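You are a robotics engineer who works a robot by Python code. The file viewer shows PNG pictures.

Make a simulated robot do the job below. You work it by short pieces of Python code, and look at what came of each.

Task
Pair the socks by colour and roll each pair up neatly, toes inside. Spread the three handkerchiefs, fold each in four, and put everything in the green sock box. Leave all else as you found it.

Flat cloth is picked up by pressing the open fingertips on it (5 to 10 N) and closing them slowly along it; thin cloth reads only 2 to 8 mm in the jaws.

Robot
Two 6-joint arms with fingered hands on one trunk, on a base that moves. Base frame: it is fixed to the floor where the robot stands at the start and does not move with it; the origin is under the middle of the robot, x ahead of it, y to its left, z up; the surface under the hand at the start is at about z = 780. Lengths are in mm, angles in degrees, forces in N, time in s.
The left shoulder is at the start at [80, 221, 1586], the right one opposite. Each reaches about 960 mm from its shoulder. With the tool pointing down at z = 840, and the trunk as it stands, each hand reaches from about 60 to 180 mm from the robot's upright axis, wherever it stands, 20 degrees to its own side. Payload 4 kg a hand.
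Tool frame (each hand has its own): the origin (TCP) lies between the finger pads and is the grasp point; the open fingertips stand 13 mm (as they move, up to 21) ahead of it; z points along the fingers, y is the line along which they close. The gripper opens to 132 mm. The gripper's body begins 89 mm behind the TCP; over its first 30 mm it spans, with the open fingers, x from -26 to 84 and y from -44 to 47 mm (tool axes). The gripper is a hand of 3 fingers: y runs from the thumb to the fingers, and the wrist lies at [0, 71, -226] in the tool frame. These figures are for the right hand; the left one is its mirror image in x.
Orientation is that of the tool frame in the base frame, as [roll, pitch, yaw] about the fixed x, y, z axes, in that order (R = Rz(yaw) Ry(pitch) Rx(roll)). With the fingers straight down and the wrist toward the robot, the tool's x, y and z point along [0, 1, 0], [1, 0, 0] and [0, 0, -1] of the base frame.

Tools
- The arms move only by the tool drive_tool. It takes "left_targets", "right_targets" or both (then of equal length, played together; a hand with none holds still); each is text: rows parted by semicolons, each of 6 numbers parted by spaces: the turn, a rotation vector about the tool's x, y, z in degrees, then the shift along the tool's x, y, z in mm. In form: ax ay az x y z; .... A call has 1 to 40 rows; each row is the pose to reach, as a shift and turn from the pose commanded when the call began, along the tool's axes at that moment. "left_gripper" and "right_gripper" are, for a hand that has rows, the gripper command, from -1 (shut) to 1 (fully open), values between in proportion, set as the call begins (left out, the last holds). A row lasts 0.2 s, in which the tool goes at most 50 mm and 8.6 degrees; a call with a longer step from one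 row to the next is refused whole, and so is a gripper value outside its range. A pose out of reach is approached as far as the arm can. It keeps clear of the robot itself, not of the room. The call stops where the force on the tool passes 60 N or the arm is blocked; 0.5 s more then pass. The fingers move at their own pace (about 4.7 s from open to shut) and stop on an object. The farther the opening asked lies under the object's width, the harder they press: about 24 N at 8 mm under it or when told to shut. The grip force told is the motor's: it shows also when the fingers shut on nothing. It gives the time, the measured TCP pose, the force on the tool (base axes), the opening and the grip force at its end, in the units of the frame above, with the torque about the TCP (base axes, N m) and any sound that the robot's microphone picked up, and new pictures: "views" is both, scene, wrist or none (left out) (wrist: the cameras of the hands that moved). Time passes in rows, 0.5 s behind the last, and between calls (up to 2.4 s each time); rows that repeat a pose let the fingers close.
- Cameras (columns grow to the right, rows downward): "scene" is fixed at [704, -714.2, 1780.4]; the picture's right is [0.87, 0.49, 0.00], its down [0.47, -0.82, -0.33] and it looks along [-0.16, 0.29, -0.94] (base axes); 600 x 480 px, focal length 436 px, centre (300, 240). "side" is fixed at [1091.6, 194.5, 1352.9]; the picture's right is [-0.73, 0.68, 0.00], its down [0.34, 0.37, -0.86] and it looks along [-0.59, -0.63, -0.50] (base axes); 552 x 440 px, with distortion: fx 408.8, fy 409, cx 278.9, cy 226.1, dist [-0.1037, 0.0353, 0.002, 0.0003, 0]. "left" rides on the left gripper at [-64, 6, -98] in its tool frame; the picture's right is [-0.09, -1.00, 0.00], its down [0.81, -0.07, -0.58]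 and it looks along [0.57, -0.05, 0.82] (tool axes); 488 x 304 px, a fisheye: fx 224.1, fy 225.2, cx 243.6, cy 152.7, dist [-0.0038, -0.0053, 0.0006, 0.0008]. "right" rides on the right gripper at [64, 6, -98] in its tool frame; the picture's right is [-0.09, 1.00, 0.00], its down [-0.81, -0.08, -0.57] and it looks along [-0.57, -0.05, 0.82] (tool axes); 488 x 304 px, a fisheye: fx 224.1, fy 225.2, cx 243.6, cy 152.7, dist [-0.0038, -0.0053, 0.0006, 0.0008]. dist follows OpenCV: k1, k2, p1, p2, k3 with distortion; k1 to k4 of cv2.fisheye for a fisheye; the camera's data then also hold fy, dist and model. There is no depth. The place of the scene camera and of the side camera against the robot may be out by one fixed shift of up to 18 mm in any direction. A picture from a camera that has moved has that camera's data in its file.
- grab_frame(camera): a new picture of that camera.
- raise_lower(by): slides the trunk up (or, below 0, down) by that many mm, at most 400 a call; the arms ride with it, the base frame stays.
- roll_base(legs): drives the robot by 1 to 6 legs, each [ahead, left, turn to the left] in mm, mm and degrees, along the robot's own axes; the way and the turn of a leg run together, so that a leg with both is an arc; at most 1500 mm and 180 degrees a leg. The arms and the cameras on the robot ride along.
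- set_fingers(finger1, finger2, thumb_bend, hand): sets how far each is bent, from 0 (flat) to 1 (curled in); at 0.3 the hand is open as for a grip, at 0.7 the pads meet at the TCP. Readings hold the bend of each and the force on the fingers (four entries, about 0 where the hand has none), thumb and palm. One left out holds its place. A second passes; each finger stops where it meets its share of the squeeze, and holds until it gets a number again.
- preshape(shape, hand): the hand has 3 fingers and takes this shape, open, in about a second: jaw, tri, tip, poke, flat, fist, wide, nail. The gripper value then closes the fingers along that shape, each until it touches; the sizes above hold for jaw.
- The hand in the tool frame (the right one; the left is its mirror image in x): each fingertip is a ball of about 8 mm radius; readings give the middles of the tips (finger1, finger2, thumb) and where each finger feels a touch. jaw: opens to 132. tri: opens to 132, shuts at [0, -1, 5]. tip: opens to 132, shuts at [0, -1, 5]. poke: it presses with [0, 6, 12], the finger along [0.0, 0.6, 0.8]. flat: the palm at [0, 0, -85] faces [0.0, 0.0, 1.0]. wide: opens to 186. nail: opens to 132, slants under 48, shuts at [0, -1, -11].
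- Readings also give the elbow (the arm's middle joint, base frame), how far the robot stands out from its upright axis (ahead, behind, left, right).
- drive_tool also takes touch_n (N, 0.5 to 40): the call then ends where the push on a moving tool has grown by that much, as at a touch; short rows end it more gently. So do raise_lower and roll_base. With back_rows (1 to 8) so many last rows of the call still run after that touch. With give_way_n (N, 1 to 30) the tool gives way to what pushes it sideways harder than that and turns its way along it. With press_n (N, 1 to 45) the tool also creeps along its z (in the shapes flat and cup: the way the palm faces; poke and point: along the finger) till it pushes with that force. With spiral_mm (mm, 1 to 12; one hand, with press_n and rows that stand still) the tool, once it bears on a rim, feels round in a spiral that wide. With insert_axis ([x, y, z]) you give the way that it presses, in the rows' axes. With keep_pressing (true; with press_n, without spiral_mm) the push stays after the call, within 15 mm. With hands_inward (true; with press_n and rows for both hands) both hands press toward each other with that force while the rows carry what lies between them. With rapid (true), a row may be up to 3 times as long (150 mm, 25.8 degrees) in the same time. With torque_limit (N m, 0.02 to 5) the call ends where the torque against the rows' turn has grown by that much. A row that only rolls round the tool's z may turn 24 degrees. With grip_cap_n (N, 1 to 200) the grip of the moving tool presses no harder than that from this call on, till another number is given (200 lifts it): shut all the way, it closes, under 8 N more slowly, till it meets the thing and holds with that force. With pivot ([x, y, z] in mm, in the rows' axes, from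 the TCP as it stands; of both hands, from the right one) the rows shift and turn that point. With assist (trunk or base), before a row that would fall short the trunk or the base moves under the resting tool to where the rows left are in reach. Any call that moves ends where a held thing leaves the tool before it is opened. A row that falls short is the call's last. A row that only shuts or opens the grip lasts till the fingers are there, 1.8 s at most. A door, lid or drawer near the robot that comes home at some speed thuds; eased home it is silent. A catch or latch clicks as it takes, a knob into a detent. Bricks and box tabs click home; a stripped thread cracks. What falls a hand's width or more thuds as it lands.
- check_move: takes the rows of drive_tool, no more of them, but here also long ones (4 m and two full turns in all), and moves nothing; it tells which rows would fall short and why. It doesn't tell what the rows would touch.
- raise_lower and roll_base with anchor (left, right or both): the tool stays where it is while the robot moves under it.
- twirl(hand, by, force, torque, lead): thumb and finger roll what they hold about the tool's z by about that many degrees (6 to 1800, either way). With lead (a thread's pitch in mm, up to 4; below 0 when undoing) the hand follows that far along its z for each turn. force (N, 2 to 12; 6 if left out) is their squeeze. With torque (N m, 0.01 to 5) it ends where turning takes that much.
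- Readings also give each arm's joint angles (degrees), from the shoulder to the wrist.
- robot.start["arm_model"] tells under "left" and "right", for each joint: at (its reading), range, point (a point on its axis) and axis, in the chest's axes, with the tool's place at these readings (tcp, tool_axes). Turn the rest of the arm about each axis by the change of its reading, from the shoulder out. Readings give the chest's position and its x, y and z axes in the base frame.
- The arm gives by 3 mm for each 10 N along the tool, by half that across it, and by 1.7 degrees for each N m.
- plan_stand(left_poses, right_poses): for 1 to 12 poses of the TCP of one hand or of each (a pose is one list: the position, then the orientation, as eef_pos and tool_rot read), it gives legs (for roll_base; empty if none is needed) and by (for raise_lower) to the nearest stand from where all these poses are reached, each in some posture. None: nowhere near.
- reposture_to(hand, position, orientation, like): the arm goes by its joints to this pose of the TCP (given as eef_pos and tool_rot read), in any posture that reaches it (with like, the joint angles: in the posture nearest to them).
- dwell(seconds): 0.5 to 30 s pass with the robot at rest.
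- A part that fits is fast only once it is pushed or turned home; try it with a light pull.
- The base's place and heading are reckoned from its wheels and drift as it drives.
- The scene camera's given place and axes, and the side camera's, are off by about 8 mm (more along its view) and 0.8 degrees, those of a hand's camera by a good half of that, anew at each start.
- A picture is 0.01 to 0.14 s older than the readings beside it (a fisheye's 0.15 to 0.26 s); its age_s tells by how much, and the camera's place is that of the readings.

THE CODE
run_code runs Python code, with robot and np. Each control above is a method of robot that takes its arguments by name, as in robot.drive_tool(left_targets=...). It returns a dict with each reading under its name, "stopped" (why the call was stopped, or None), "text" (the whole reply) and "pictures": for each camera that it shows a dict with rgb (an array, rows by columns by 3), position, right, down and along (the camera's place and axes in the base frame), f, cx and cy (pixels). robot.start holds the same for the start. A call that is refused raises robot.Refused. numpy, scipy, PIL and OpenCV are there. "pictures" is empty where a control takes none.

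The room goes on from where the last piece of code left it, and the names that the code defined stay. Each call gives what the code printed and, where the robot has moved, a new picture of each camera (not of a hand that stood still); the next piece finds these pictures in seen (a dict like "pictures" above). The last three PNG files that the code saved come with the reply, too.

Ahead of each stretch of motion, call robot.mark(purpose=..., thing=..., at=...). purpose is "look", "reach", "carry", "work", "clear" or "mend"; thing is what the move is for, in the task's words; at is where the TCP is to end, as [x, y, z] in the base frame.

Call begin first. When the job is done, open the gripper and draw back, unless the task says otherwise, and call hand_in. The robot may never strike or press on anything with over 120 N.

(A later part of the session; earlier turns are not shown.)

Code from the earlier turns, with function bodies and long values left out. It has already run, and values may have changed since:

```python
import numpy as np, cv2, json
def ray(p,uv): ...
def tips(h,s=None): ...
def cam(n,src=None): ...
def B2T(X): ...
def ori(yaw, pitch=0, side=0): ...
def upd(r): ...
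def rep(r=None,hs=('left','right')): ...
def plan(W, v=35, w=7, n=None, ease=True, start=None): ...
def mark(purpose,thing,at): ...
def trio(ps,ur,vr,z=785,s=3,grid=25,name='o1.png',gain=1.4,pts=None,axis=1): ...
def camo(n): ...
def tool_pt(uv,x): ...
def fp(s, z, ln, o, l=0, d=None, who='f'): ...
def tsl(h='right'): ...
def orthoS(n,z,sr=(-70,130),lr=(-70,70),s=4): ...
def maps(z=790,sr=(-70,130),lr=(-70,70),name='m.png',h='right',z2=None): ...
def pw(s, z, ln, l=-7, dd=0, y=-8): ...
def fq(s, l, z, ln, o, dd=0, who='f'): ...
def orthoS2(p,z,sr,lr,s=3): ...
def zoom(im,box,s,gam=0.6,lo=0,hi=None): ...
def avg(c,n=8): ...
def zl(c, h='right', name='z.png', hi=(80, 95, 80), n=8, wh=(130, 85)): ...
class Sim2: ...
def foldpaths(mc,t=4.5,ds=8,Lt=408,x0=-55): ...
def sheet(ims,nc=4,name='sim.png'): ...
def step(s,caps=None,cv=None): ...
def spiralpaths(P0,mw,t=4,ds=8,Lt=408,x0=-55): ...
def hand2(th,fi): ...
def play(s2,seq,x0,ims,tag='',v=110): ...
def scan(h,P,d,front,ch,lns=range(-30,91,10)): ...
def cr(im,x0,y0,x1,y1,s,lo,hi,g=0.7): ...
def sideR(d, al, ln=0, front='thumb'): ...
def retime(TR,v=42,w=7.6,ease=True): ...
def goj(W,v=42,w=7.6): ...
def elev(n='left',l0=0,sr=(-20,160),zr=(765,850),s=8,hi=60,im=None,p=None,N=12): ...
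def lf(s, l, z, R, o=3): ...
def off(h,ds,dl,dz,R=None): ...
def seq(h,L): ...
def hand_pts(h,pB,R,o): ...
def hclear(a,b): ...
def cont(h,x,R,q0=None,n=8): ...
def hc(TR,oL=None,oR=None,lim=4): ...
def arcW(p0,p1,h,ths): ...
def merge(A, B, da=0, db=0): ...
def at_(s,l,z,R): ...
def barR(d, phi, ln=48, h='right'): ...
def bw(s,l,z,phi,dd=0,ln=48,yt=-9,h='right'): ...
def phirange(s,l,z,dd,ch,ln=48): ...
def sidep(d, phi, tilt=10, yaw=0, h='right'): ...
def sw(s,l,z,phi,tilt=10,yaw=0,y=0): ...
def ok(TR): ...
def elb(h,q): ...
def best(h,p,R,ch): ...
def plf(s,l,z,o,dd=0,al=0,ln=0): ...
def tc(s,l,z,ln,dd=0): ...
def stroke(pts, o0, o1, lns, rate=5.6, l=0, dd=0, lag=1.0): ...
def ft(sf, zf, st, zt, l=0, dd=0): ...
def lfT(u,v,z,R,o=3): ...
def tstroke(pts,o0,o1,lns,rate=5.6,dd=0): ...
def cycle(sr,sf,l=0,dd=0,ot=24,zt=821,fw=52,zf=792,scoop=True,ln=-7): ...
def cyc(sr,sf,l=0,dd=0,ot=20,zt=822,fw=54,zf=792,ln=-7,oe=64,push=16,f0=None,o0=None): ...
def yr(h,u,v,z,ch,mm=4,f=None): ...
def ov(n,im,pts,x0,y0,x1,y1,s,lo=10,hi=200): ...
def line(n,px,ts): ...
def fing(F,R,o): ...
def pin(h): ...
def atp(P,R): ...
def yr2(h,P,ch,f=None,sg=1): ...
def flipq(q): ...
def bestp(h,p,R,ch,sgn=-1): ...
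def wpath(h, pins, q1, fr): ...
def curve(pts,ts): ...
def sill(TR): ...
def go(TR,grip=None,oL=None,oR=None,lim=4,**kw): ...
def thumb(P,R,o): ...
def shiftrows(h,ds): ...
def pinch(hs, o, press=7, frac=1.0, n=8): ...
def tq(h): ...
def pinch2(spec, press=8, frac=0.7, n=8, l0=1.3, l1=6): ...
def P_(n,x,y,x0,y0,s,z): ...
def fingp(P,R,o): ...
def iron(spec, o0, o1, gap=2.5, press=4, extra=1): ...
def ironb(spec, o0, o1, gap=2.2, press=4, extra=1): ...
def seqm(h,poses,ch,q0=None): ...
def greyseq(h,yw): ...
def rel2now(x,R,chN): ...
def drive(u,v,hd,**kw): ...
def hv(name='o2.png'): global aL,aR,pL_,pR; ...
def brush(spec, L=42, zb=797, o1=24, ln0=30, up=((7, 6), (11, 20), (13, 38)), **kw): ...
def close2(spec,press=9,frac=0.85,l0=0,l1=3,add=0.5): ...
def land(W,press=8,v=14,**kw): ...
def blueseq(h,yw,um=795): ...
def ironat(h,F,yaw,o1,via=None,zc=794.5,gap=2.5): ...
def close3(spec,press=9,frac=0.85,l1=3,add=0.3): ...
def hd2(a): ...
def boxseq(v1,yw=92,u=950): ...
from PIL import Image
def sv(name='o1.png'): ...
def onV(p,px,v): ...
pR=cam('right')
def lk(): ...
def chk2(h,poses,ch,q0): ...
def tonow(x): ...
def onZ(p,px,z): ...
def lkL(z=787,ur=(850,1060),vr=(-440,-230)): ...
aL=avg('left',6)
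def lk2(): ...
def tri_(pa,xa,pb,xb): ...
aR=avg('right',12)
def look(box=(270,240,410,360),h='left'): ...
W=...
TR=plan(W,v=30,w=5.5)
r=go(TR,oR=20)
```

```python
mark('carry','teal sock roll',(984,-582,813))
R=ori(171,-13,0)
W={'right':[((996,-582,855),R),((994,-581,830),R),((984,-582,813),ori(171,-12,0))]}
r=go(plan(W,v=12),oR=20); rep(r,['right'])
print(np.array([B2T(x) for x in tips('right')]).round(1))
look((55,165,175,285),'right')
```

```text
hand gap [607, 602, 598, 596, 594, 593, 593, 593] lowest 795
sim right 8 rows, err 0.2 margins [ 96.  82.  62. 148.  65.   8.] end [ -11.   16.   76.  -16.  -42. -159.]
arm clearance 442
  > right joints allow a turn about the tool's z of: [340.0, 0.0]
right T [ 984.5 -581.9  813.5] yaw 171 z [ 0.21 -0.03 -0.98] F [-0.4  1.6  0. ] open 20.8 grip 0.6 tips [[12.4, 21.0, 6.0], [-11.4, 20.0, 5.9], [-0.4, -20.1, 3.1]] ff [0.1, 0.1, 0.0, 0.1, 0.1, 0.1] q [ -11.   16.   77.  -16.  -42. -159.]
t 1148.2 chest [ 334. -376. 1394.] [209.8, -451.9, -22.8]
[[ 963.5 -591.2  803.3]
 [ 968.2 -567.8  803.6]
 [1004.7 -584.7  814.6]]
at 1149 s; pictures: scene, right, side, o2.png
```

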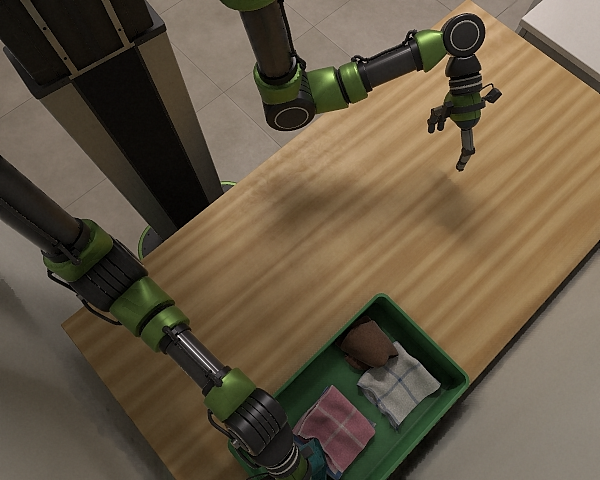

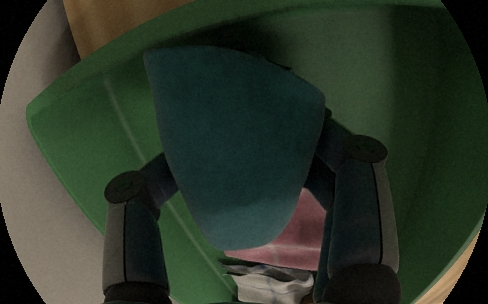

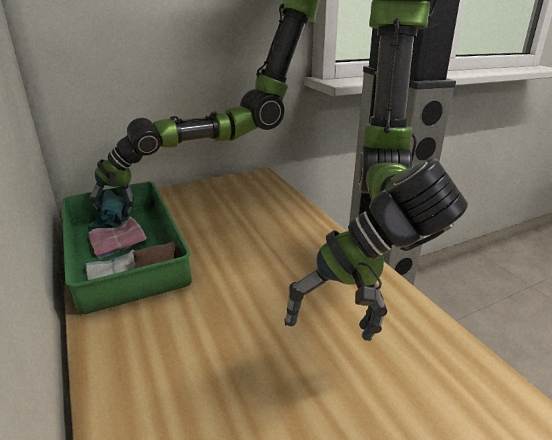

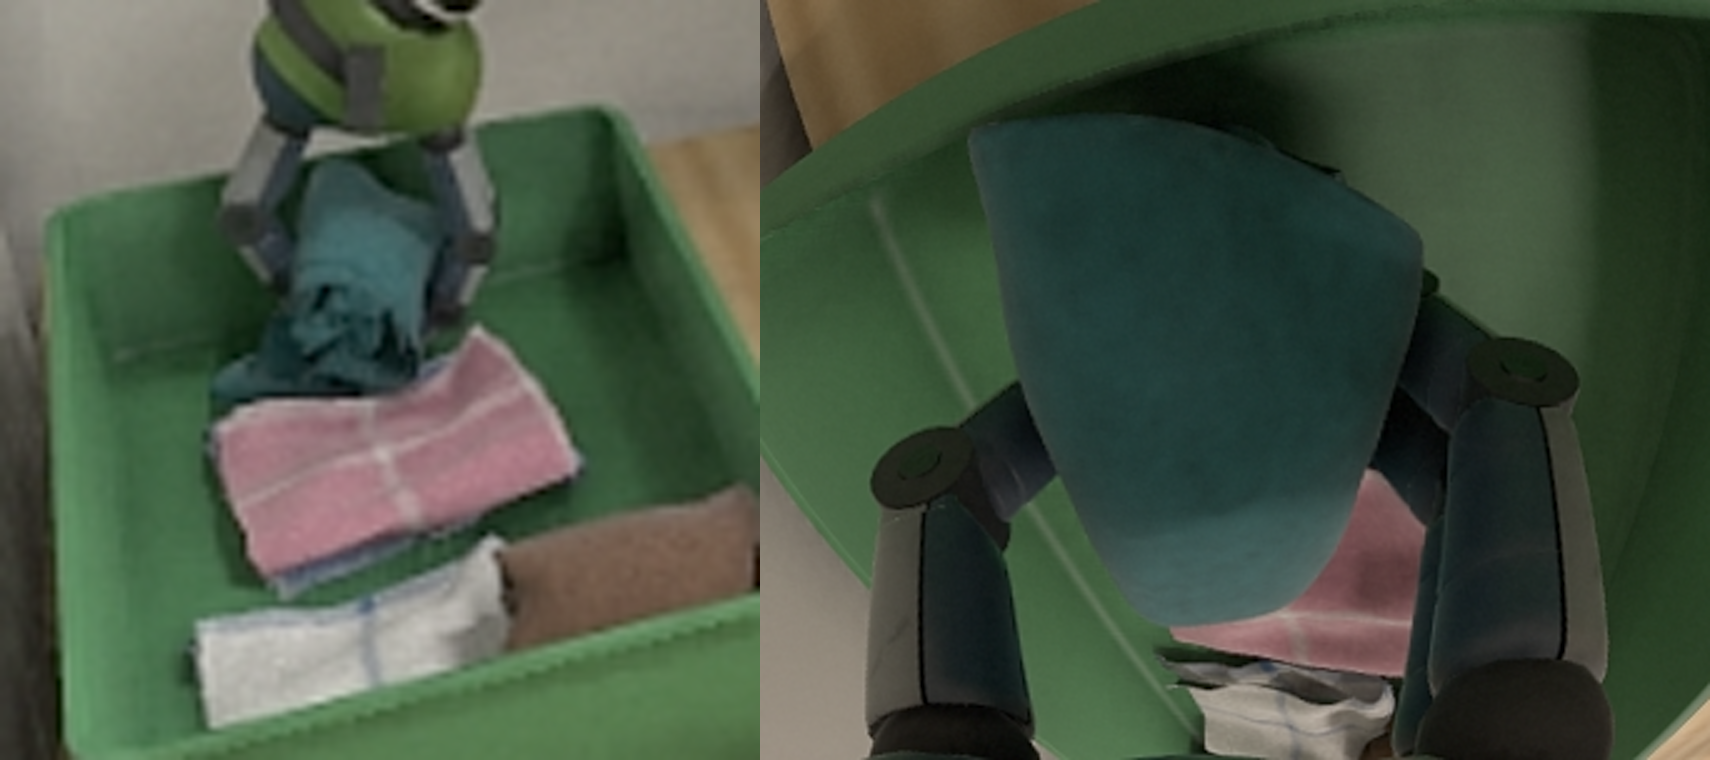

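```python
mark('clear','teal sock roll',(988,-584,900))
TR=plan({'right':[((988,-584,814),ori(171,-5,0))]},n=14,ease=False)
r=go(TR,grip={'right':100},oR=100); rep(r,['right'])
print(np.array([B2T(x) for x in tips('right')]).round(1))
look((55,165,175,285),'right')
```

```text
hand gap [593, 594, 595, 596, 596, 597, 598, 599, 600, 601, 602, 602, 603, 604] lowest 788
sim right 14 rows, err 0.1 margins [ 96.  83.  69. 148.  67.   9.] end [ -10.   21.   71.  -12.  -48. -163.]
arm clearance 441
  > right joints allow a turn about the tool's z of: [120.0, 0.0]
right T [ 987.8 -584.   813.4] yaw 171 z [ 0.09 -0.01 -1.  ] F [0.  0.3 0.5] open 100.0 grip 0.0 tips [[11.7, 57.1, 6.3], [-11.6, 57.8, 5.1], [-0.4, -59.7, 3.8]] ff [0.1, 0.0, 0.1, 0.1, 0.1, 0.0] q [ -10.   20.   72.  -12.  -49. -163.]
t 1152.3 chest [ 334. -376. 1394.] [209.8, -451.9, -22.8]
[[ 930.3 -586.7  802. ]
 [ 933.2 -563.6  803.2]
 [1046.9 -592.9  814.9]]
at 1152 s; pictures: scene, right, side, o2.png
```

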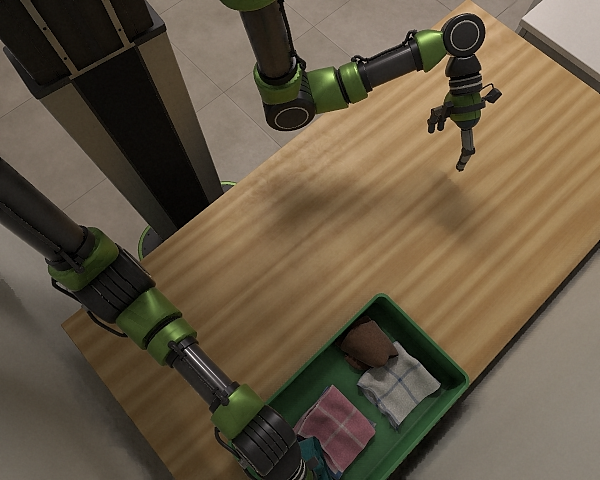

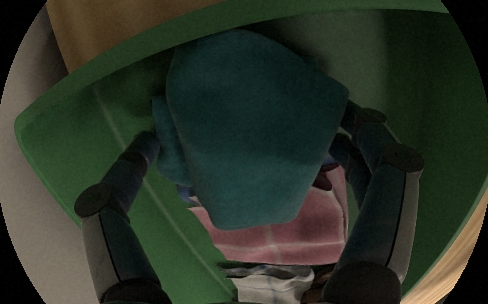

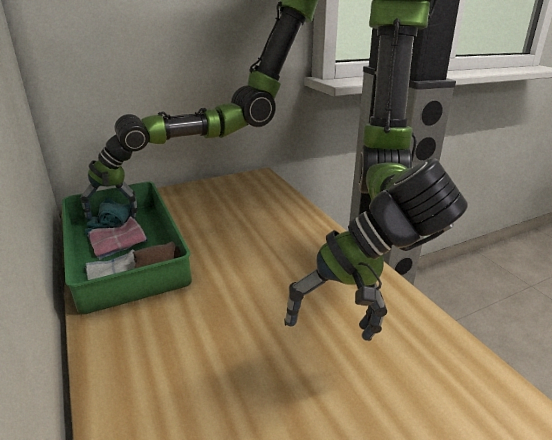

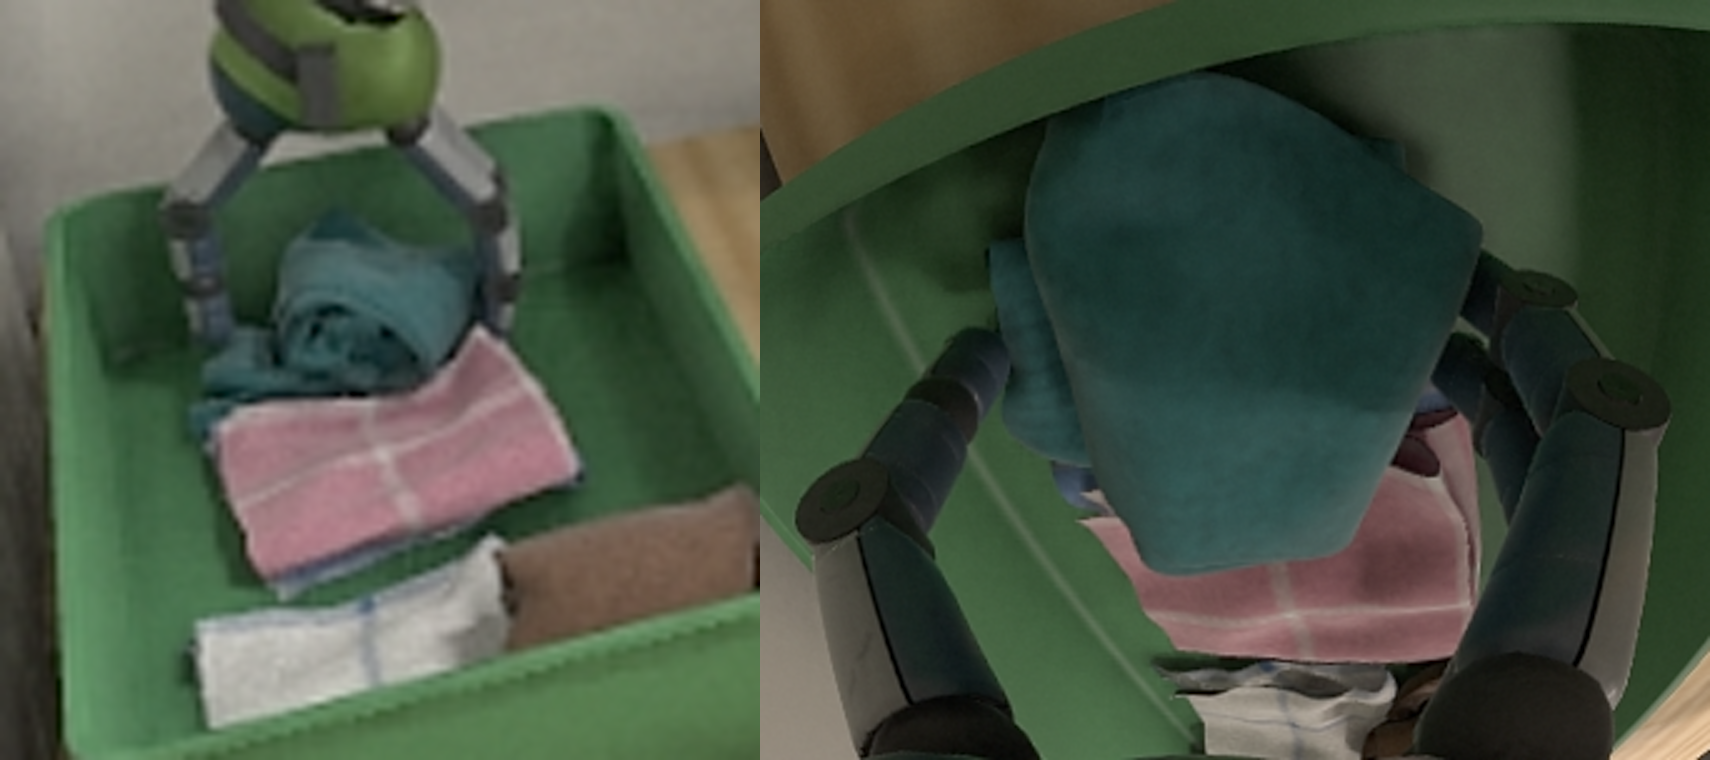

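```python
W={'right':[((987,-586,817),ori(171,-4,0)),((986,-587,850),ori(171,-4,0)),((984,-586,895),ori(170,-5,0))]}
TR=plan(W,v=12); TR['right']=[TR['right'][0]]*2+TR['right']
r=go(TR,grip={'right':120},oR=120); rep(r,['right'])
look((55,165,175,285),'right')
trio([dict(pR,rgb=aR),dict(camo('scene'),rgb=avg('scene'))],(830,1110),(-680,-400),z=805,s=3.2,grid=25,name='o1.png',gain=2.0)
```

```text
hand gap [608, 608, 608, 609, 611, 613, 614, 615, 616, 617, 618] lowest 798
sim right 11 rows, err 0.2 margins [ 97.  87.  62. 153.  53.   7.] end [ -10.   21.   85.  -11.  -62. -165.]
arm clearance 441
  > right joints allow a turn about the tool's z of: [110.0, 0.0]
right T [ 984.2 -585.5  895.3] yaw 170 z [ 0.08 -0.01 -1.  ] F [ 0.6  1.  -0.3] open 120.1 grip 0.1 tips [[11.6, 68.3, 6.0], [-11.5, 68.0, 5.1], [-0.4, -69.3, 3.4]] ff [0.0, 0.0, 0.1, 0.0, 0.0, 0.0] q [ -10.   21.   85.  -11.  -62. -165.]
t 1154.8 chest [ 334. -376. 1394.] [209.8, -451.9, -22.8]
at 1155 s; pictures: scene, right, side, o2.png, o1.png
```

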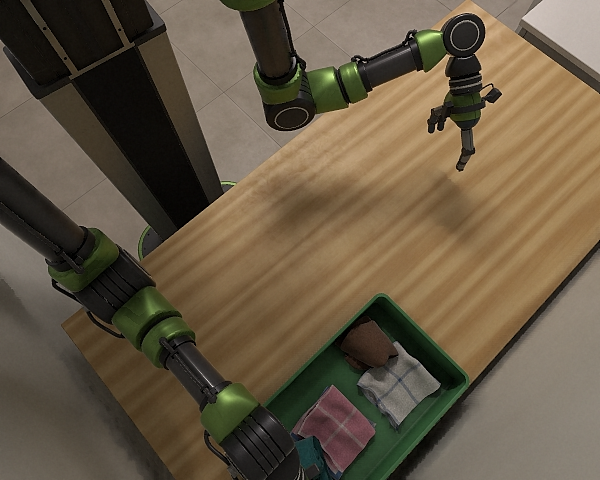

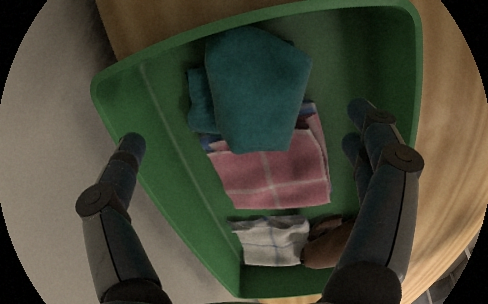

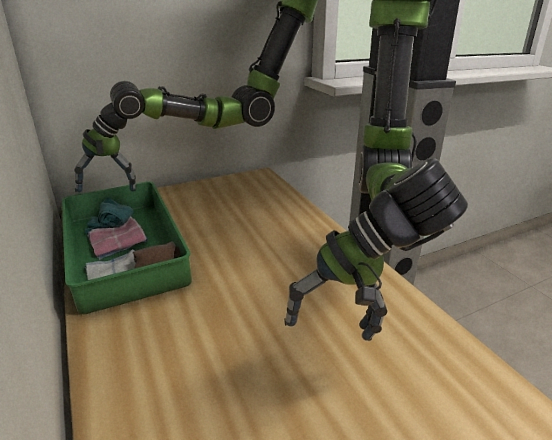

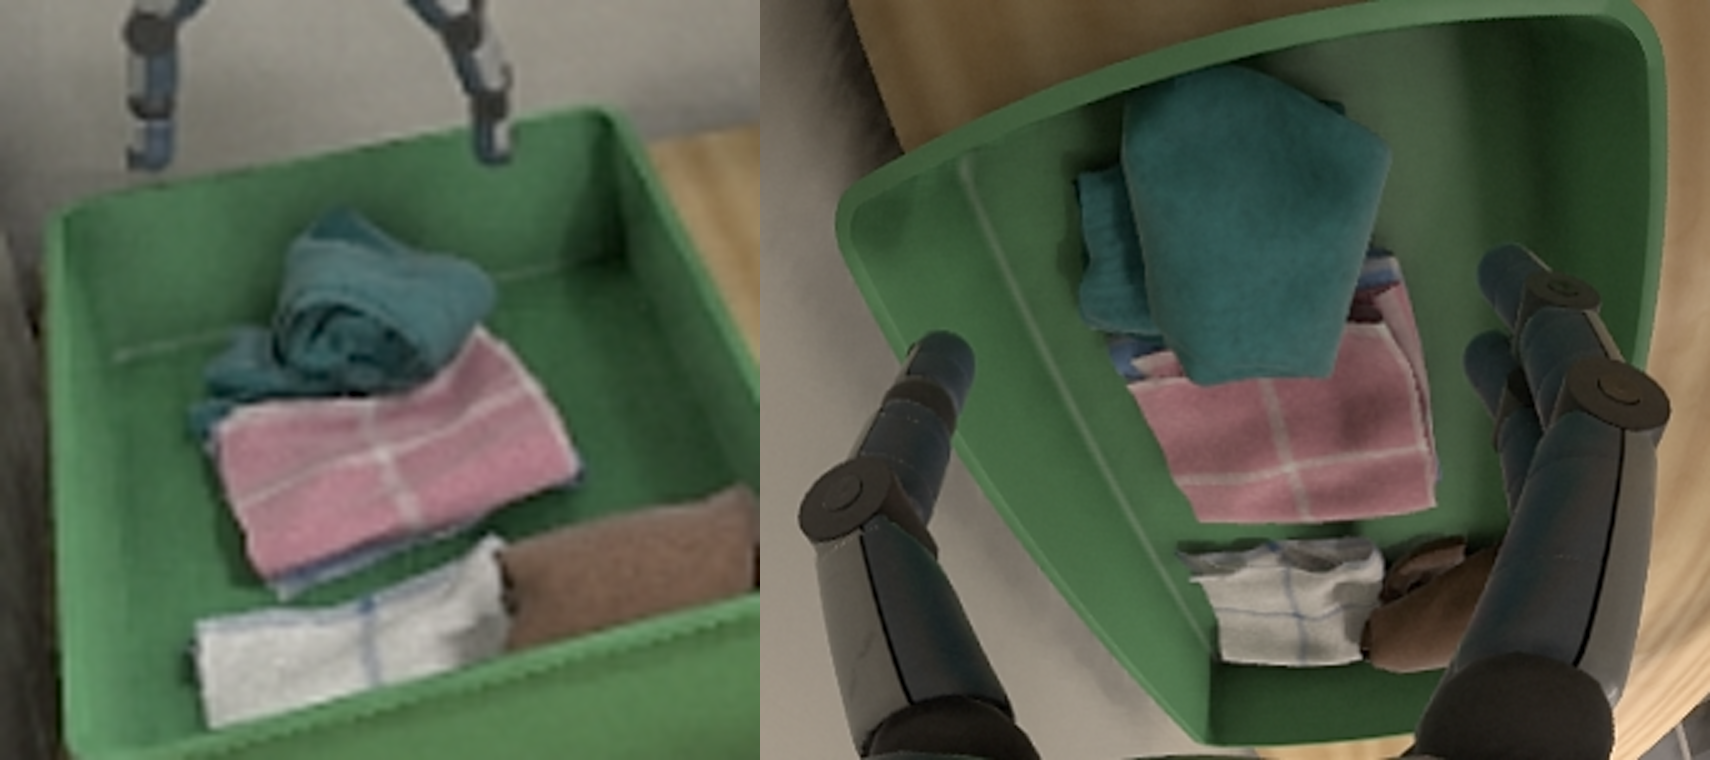

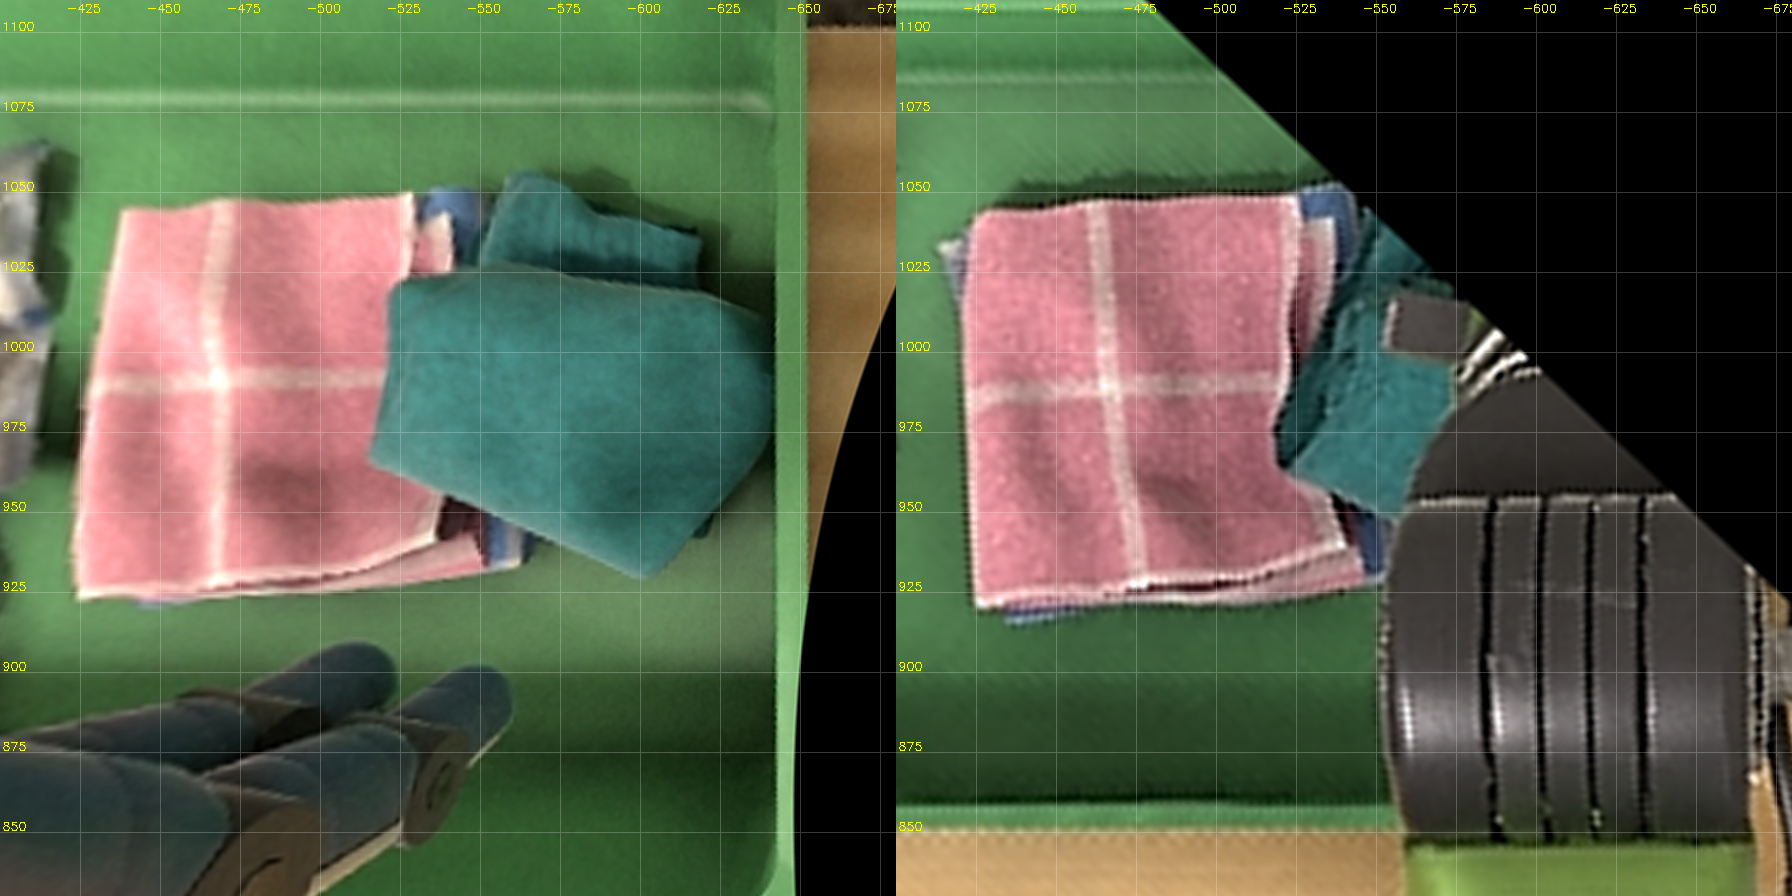

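```python
aR=avg('right',10); A=avg('scene',10); B=avg('side',10)
Image.fromarray(np.concatenate([cr(aR,215,195,365,285,6,0,150,0.7)[:540],cr(aR,170,15,340,165,3.6,0,150,0.7)[:540]],1)).save('o1.png')
Image.fromarray(np.concatenate([cr(A,325,305,445,425,7.5,0,170,0.7),cr(B,75,190,185,290,9,0,200,0.7)],1)).save('o2.png')
```

```text
at 1155 s; pictures: o1.png, o2.png
```

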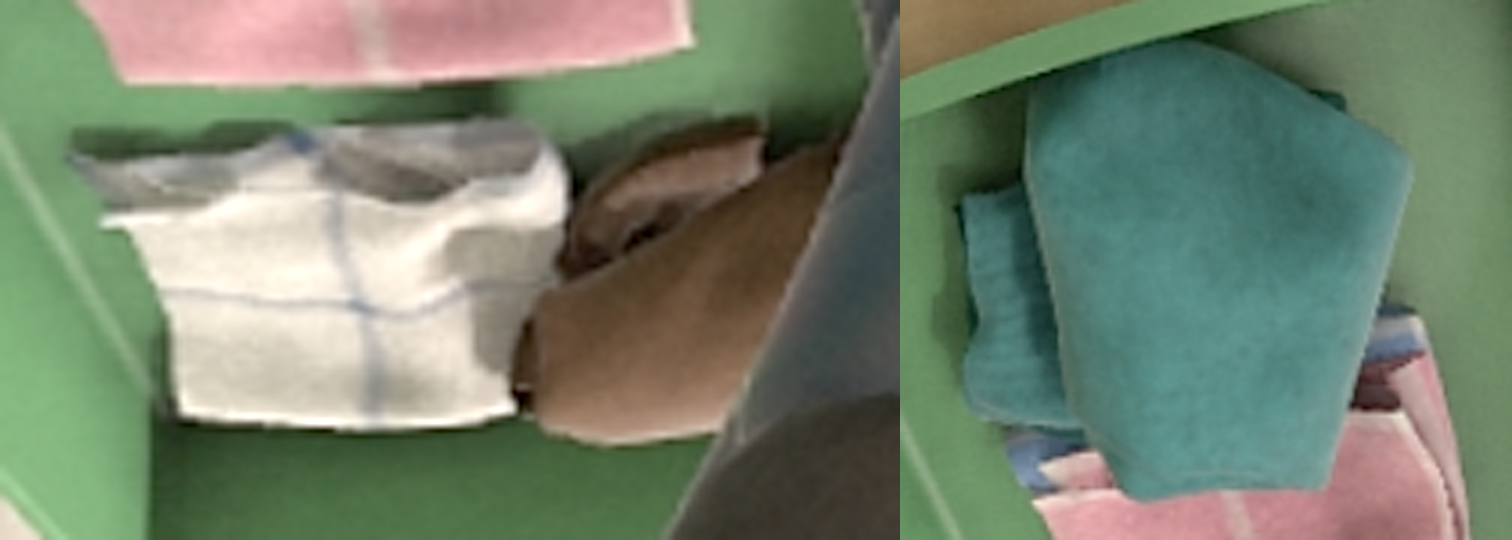

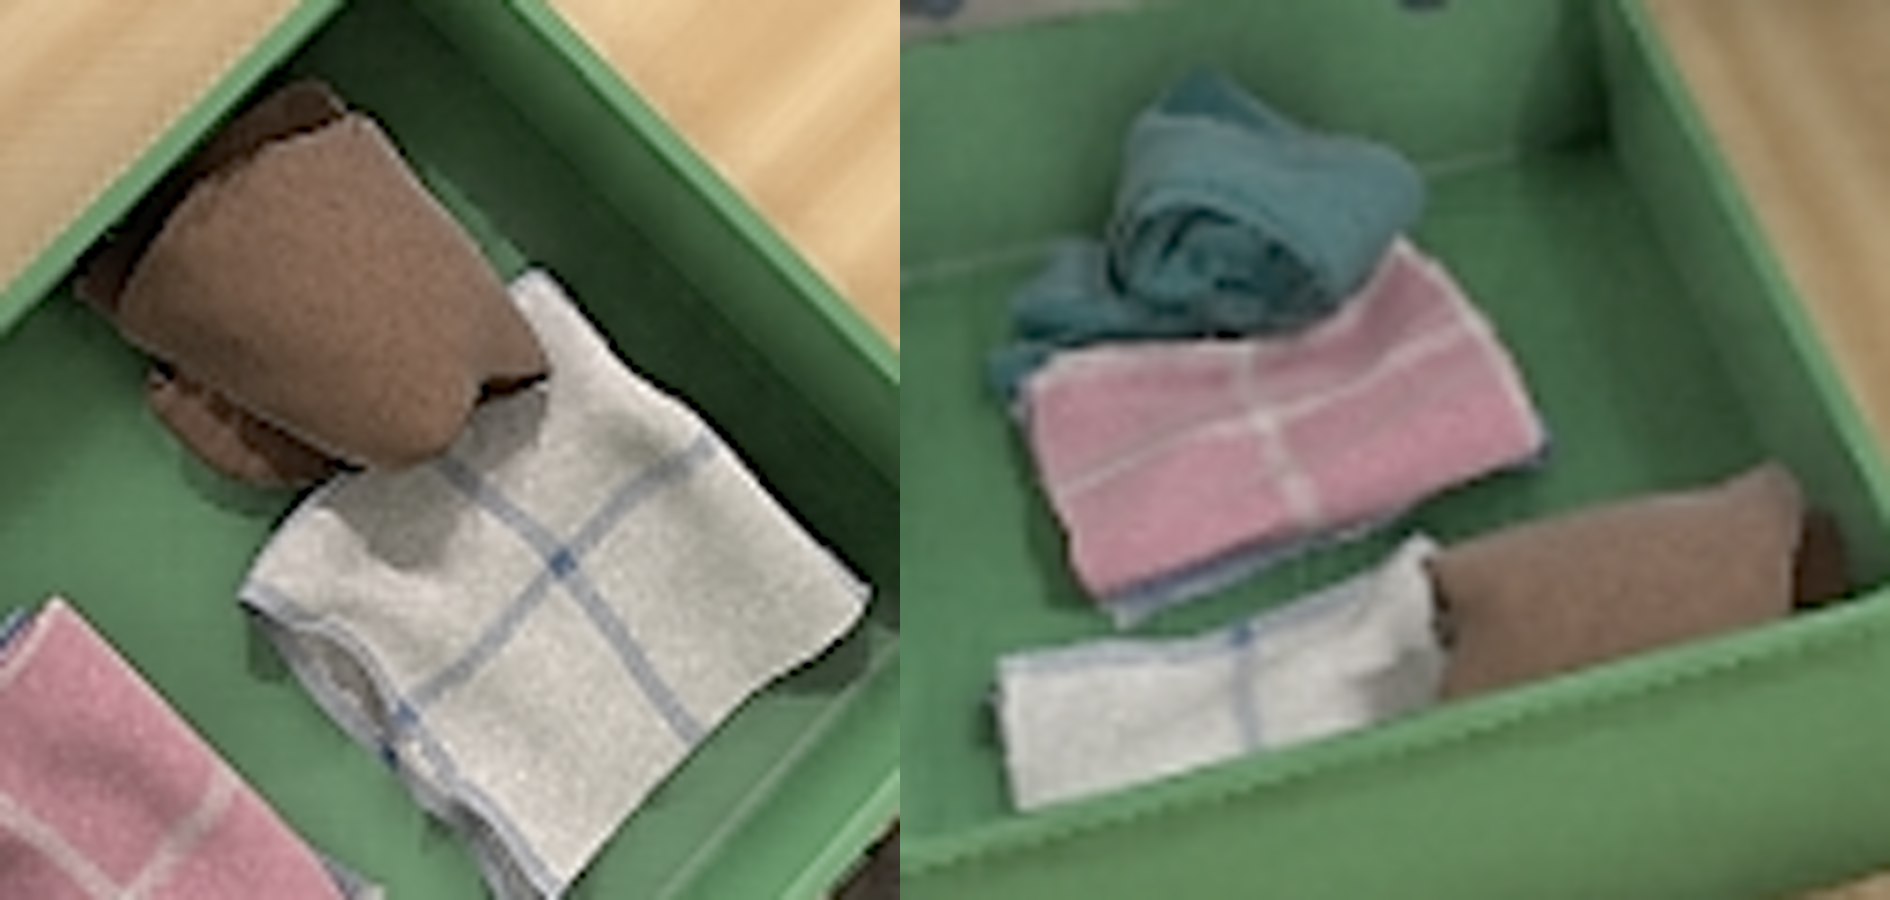

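```python
Image.fromarray(np.concatenate([cr(aR,280,90,350,160,9,0,150,0.7),cr(A,280,410,330,460,12.6,0,170,0.7),cr(B,108,200,158,250,12.6,0,200,0.7)],1)).save('o1.png')
```

```text
at 1155 s; pictures: o1.png
```

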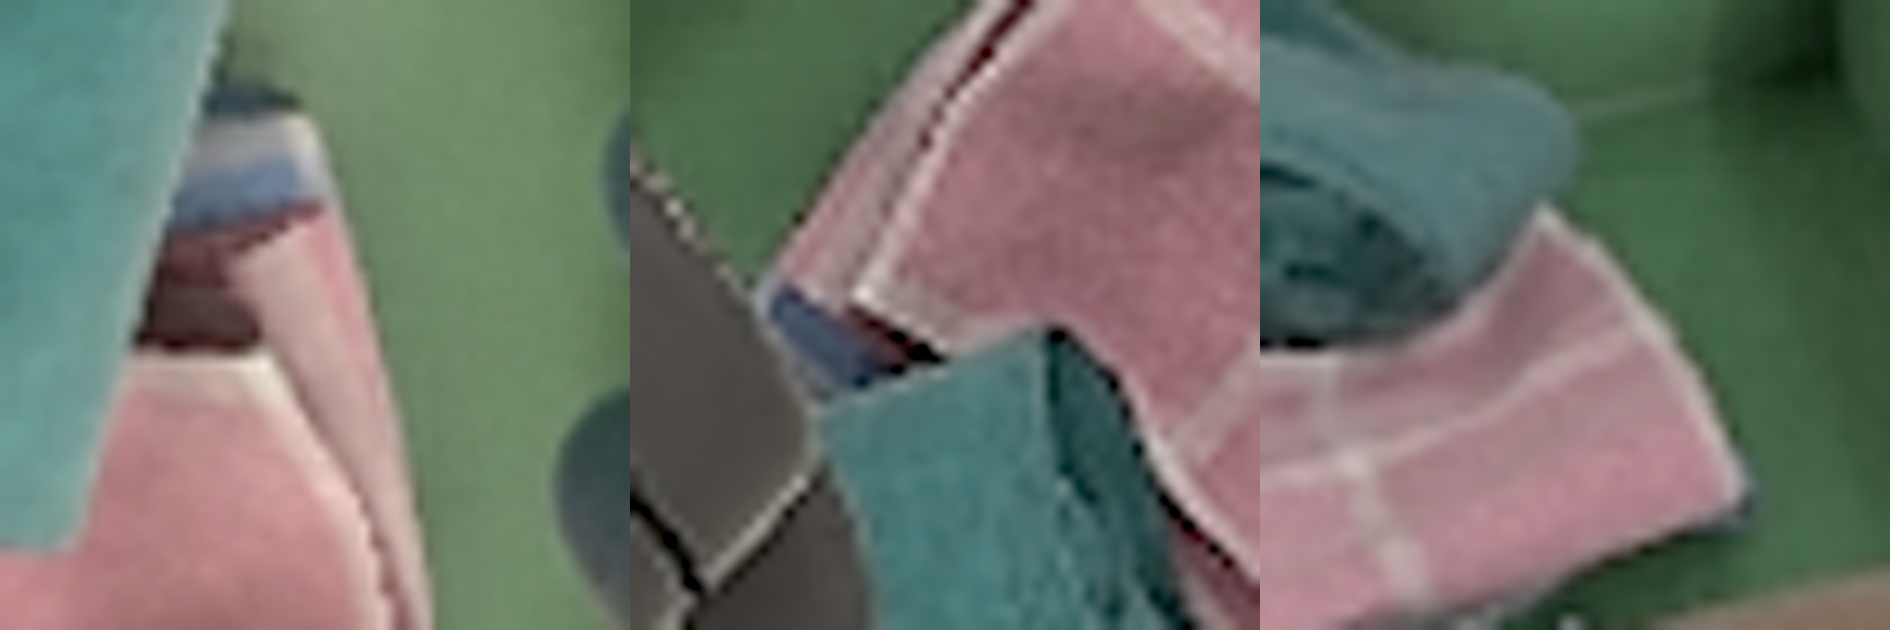

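```python
def tri3(L):
    A_=np.zeros((3,3)); b=np.zeros(3)
    for p,px in L:
        o=B2T(p['position']); d=B2T(ray(p,px)); d/=np.linalg.norm(d); M=np.eye(3)-np.outer(d,d); A_+=M; b+=M@o
    return np.linalg.solve(A_,b).round(1)
pR=cam('right'); pS=camo('scene'); pD=camo('side')
f=lambda x0,y0,s,x,y:(x0+x/s-.5,y0+y/s-.5)
top=[(pR,f(280,90,9,265,355)),(pS,f(280,410,12.6,852-630,302)),(pD,f(108,200,12.6,1542-1260,203))]
print('top',tri3(top),tri3(top[:2]),tri3([top[0],top[2]]))
low=[(pR,f(280,90,9,330,208)),(pS,f(280,410,12.6,778-630,278))]
print('low pink',tri3(low))
print('blue',tri3([(pR,f(280,90,9,312,112)),(pS,f(280,410,12.6,752-630,300))]))
```

```text
top [ 940.8 -541.5  816.6] [ 940.5 -540.4  812.4] [ 941.7 -542.7  816.9]
low pink [ 930.2 -547.5  796.7]
blue [ 929.8 -553.7  785.4]
at 1155 s; pictures: none, as the robot has not moved
```

```python
mark('clear','green sock box',(700,-380,930))
W={'right':[((960,-570,925),ori(168,-8,0)),((830,-470,940),ori(160,-10,0)),((700,-380,930),ori(155,-10,0))]}
TR=plan(W,v=36,w=7)
r=go(TR,grip={'right':132},oR=132); rep(r)
sv()
A=avg('scene',10); B=avg('side',10)
Image.fromarray(np.concatenate([cr(A,220,280,480,480,4.2,0,190,0.7),cr(B,55,170,200,320,5.6,0,200,0.7)],1)).save('o2.png')
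```

```text
sill gap 86
hand gap [613, 599, 579, 554, 528, 502, 477, 455, 434, 415, 398, 384, 377] lowest 882
sim right 13 rows, err 0.0 margins [ 50.  63.  27. 115.  17.   8.] end [ -57.   -3.  120.  -49.  -98. -119.]
arm clearance 249
  > right joints allow a turn about the tool's z of: [30.0, -50.0]
left T [731.7 110.8 906.5] yaw 155 z [ 0.16 -0.08 -0.98] F [-1.1  1.6 -0.8] open 98.3 grip 0.1 tips [[-12.4, 58.6, 4.8], [12.5, 57.9, 5.2], [0.2, -58.7, 4.5]] ff [0.0, 0.0, 0.1, 0.0, 0.0, 0.0] q [  64.    2.  111.   51. -100.  112.]
right T [ 699.7 -379.9  927.7] yaw 155 z [ 0.16 -0.08 -0.98] F [0.1 0.8 0. ] open 131.7 grip 0.0 tips [[12.2, 74.0, 4.5], [-12.0, 74.0, 4.9], [-0.6, -75.6, 4.4]] ff [0.1, 0.0, 0.0, 0.0, 0.0, 0.0] q [ -58.   -3.  119.  -49.  -97. -119.]
t 1158.0 chest [ 333. -375. 1394.] [209.8, -451.9, -22.8]
at 1158 s; pictures: scene, right, side, o1.png, o2.png
```

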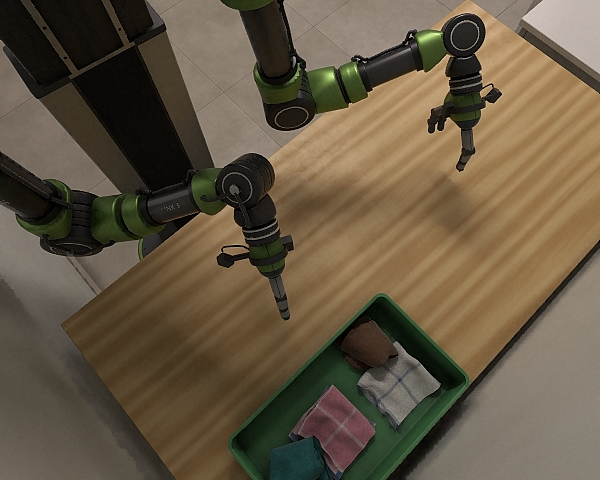

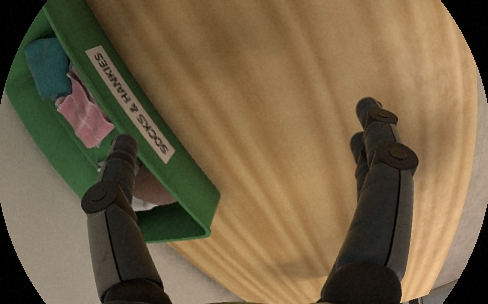

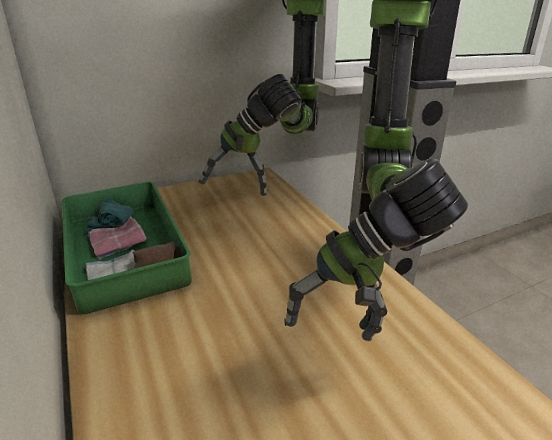

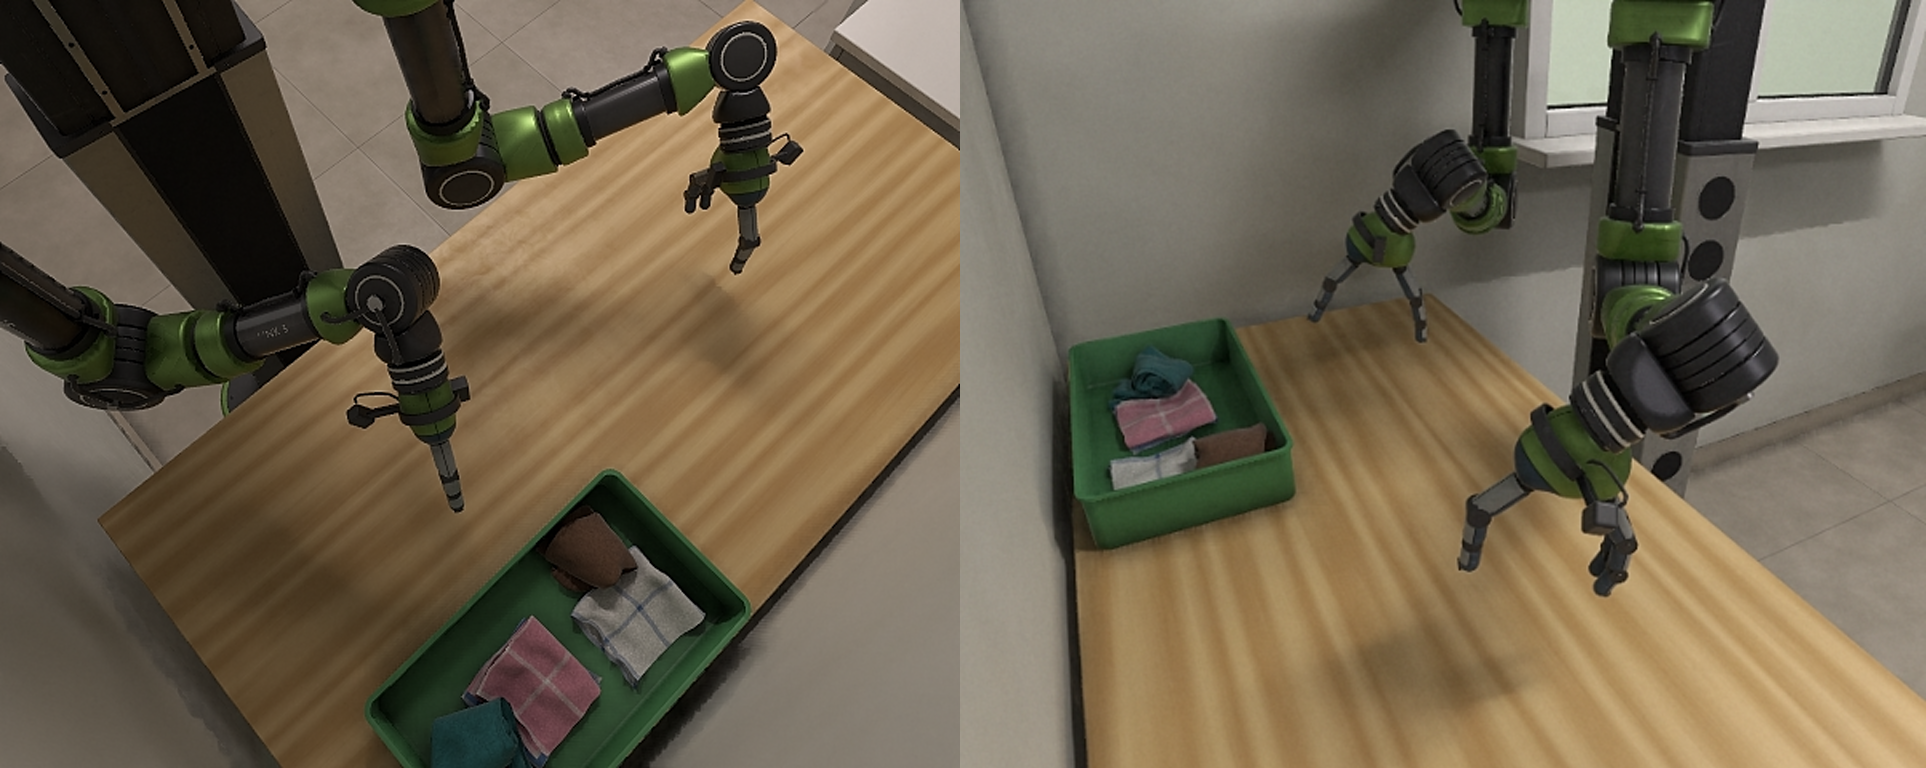

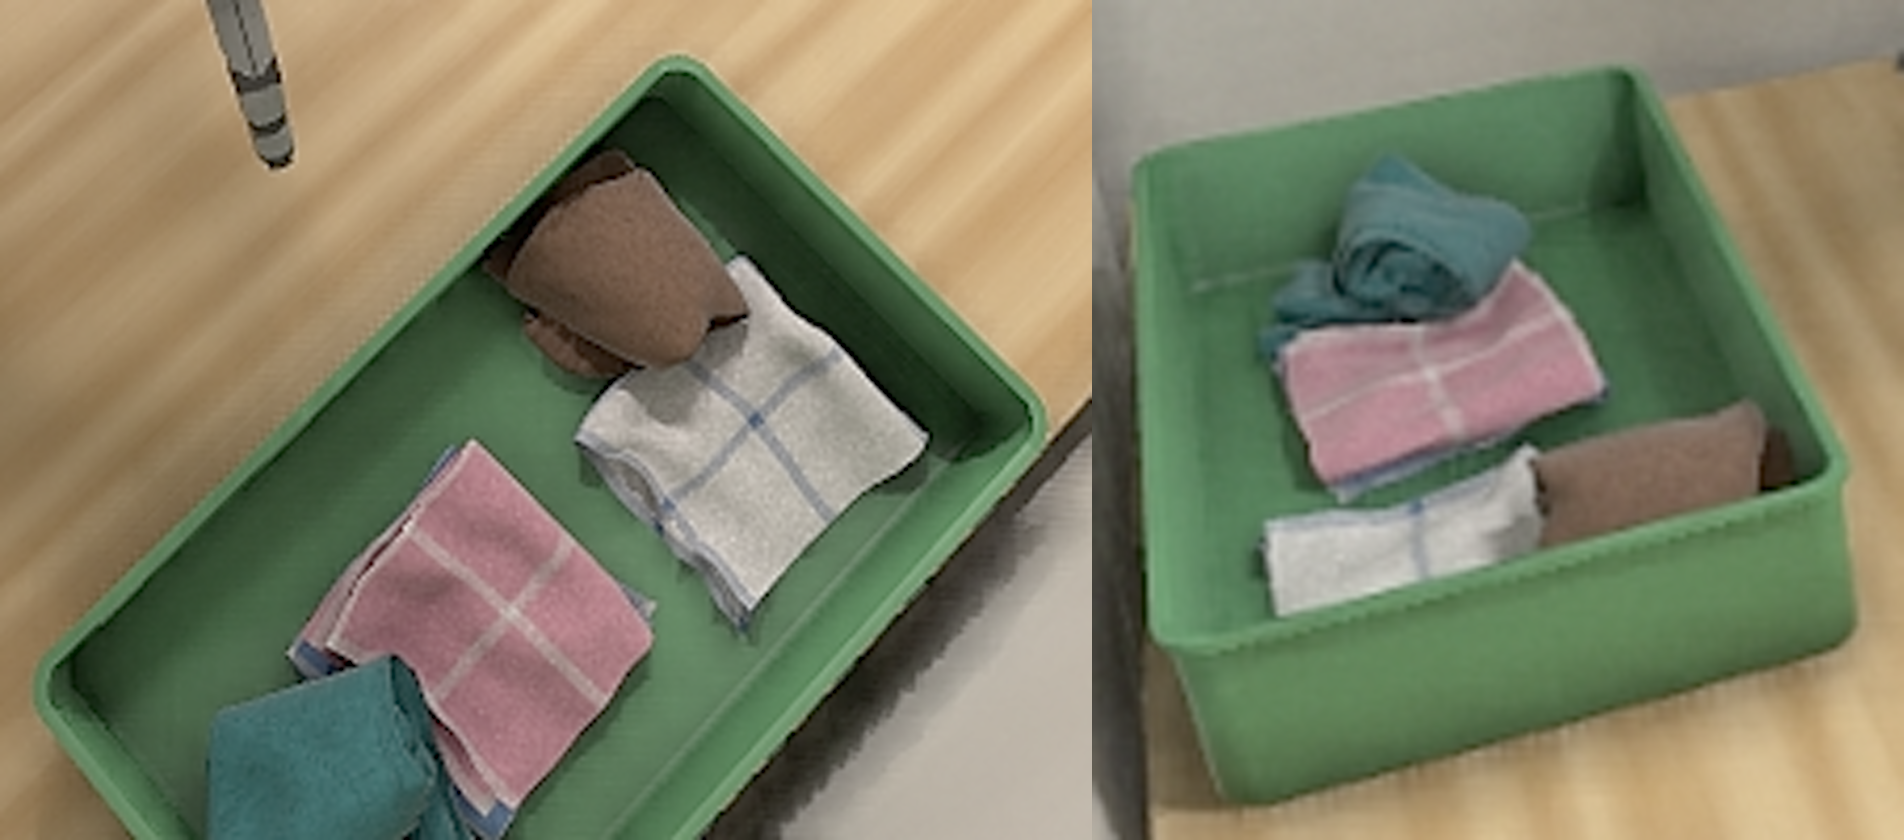

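```python
r=upd(robot.dwell(seconds=6))
A2=avg('scene',10); B2=avg('side',10)
print('change in box, scene',np.abs(A2-A)[290:480,230:470].mean().round(2),np.abs(cv2.blur((A2-A).astype(np.float32),(3,3)))[290:480,230:470].max().round(1),'side',np.abs(cv2.blur((B2-B).astype(np.float32),(3,3)))[180:310,60:190].max().round(1))
P0=robot.start['pictures']
a0=P0['scene']['rgb']; b0=P0['side']['rgb']
pad=lambda b:np.pad(b,((0,40),(0,0),(0,0)))
im=np.concatenate([np.concatenate([a0,pad(b0)],1),np.concatenate([A2,pad(B2)],1)],0)
Image.fromarray(cv2.resize(np.clip(im,0,255).astype(np.uint8),None,fx=1.5,fy=1.5,interpolation=cv2.INTER_CUBIC)).save('o1.png')
```

```text
change in box, scene 0.52 13.9 side 2.4
at 1164 s; pictures: scene, side, o1.png
```

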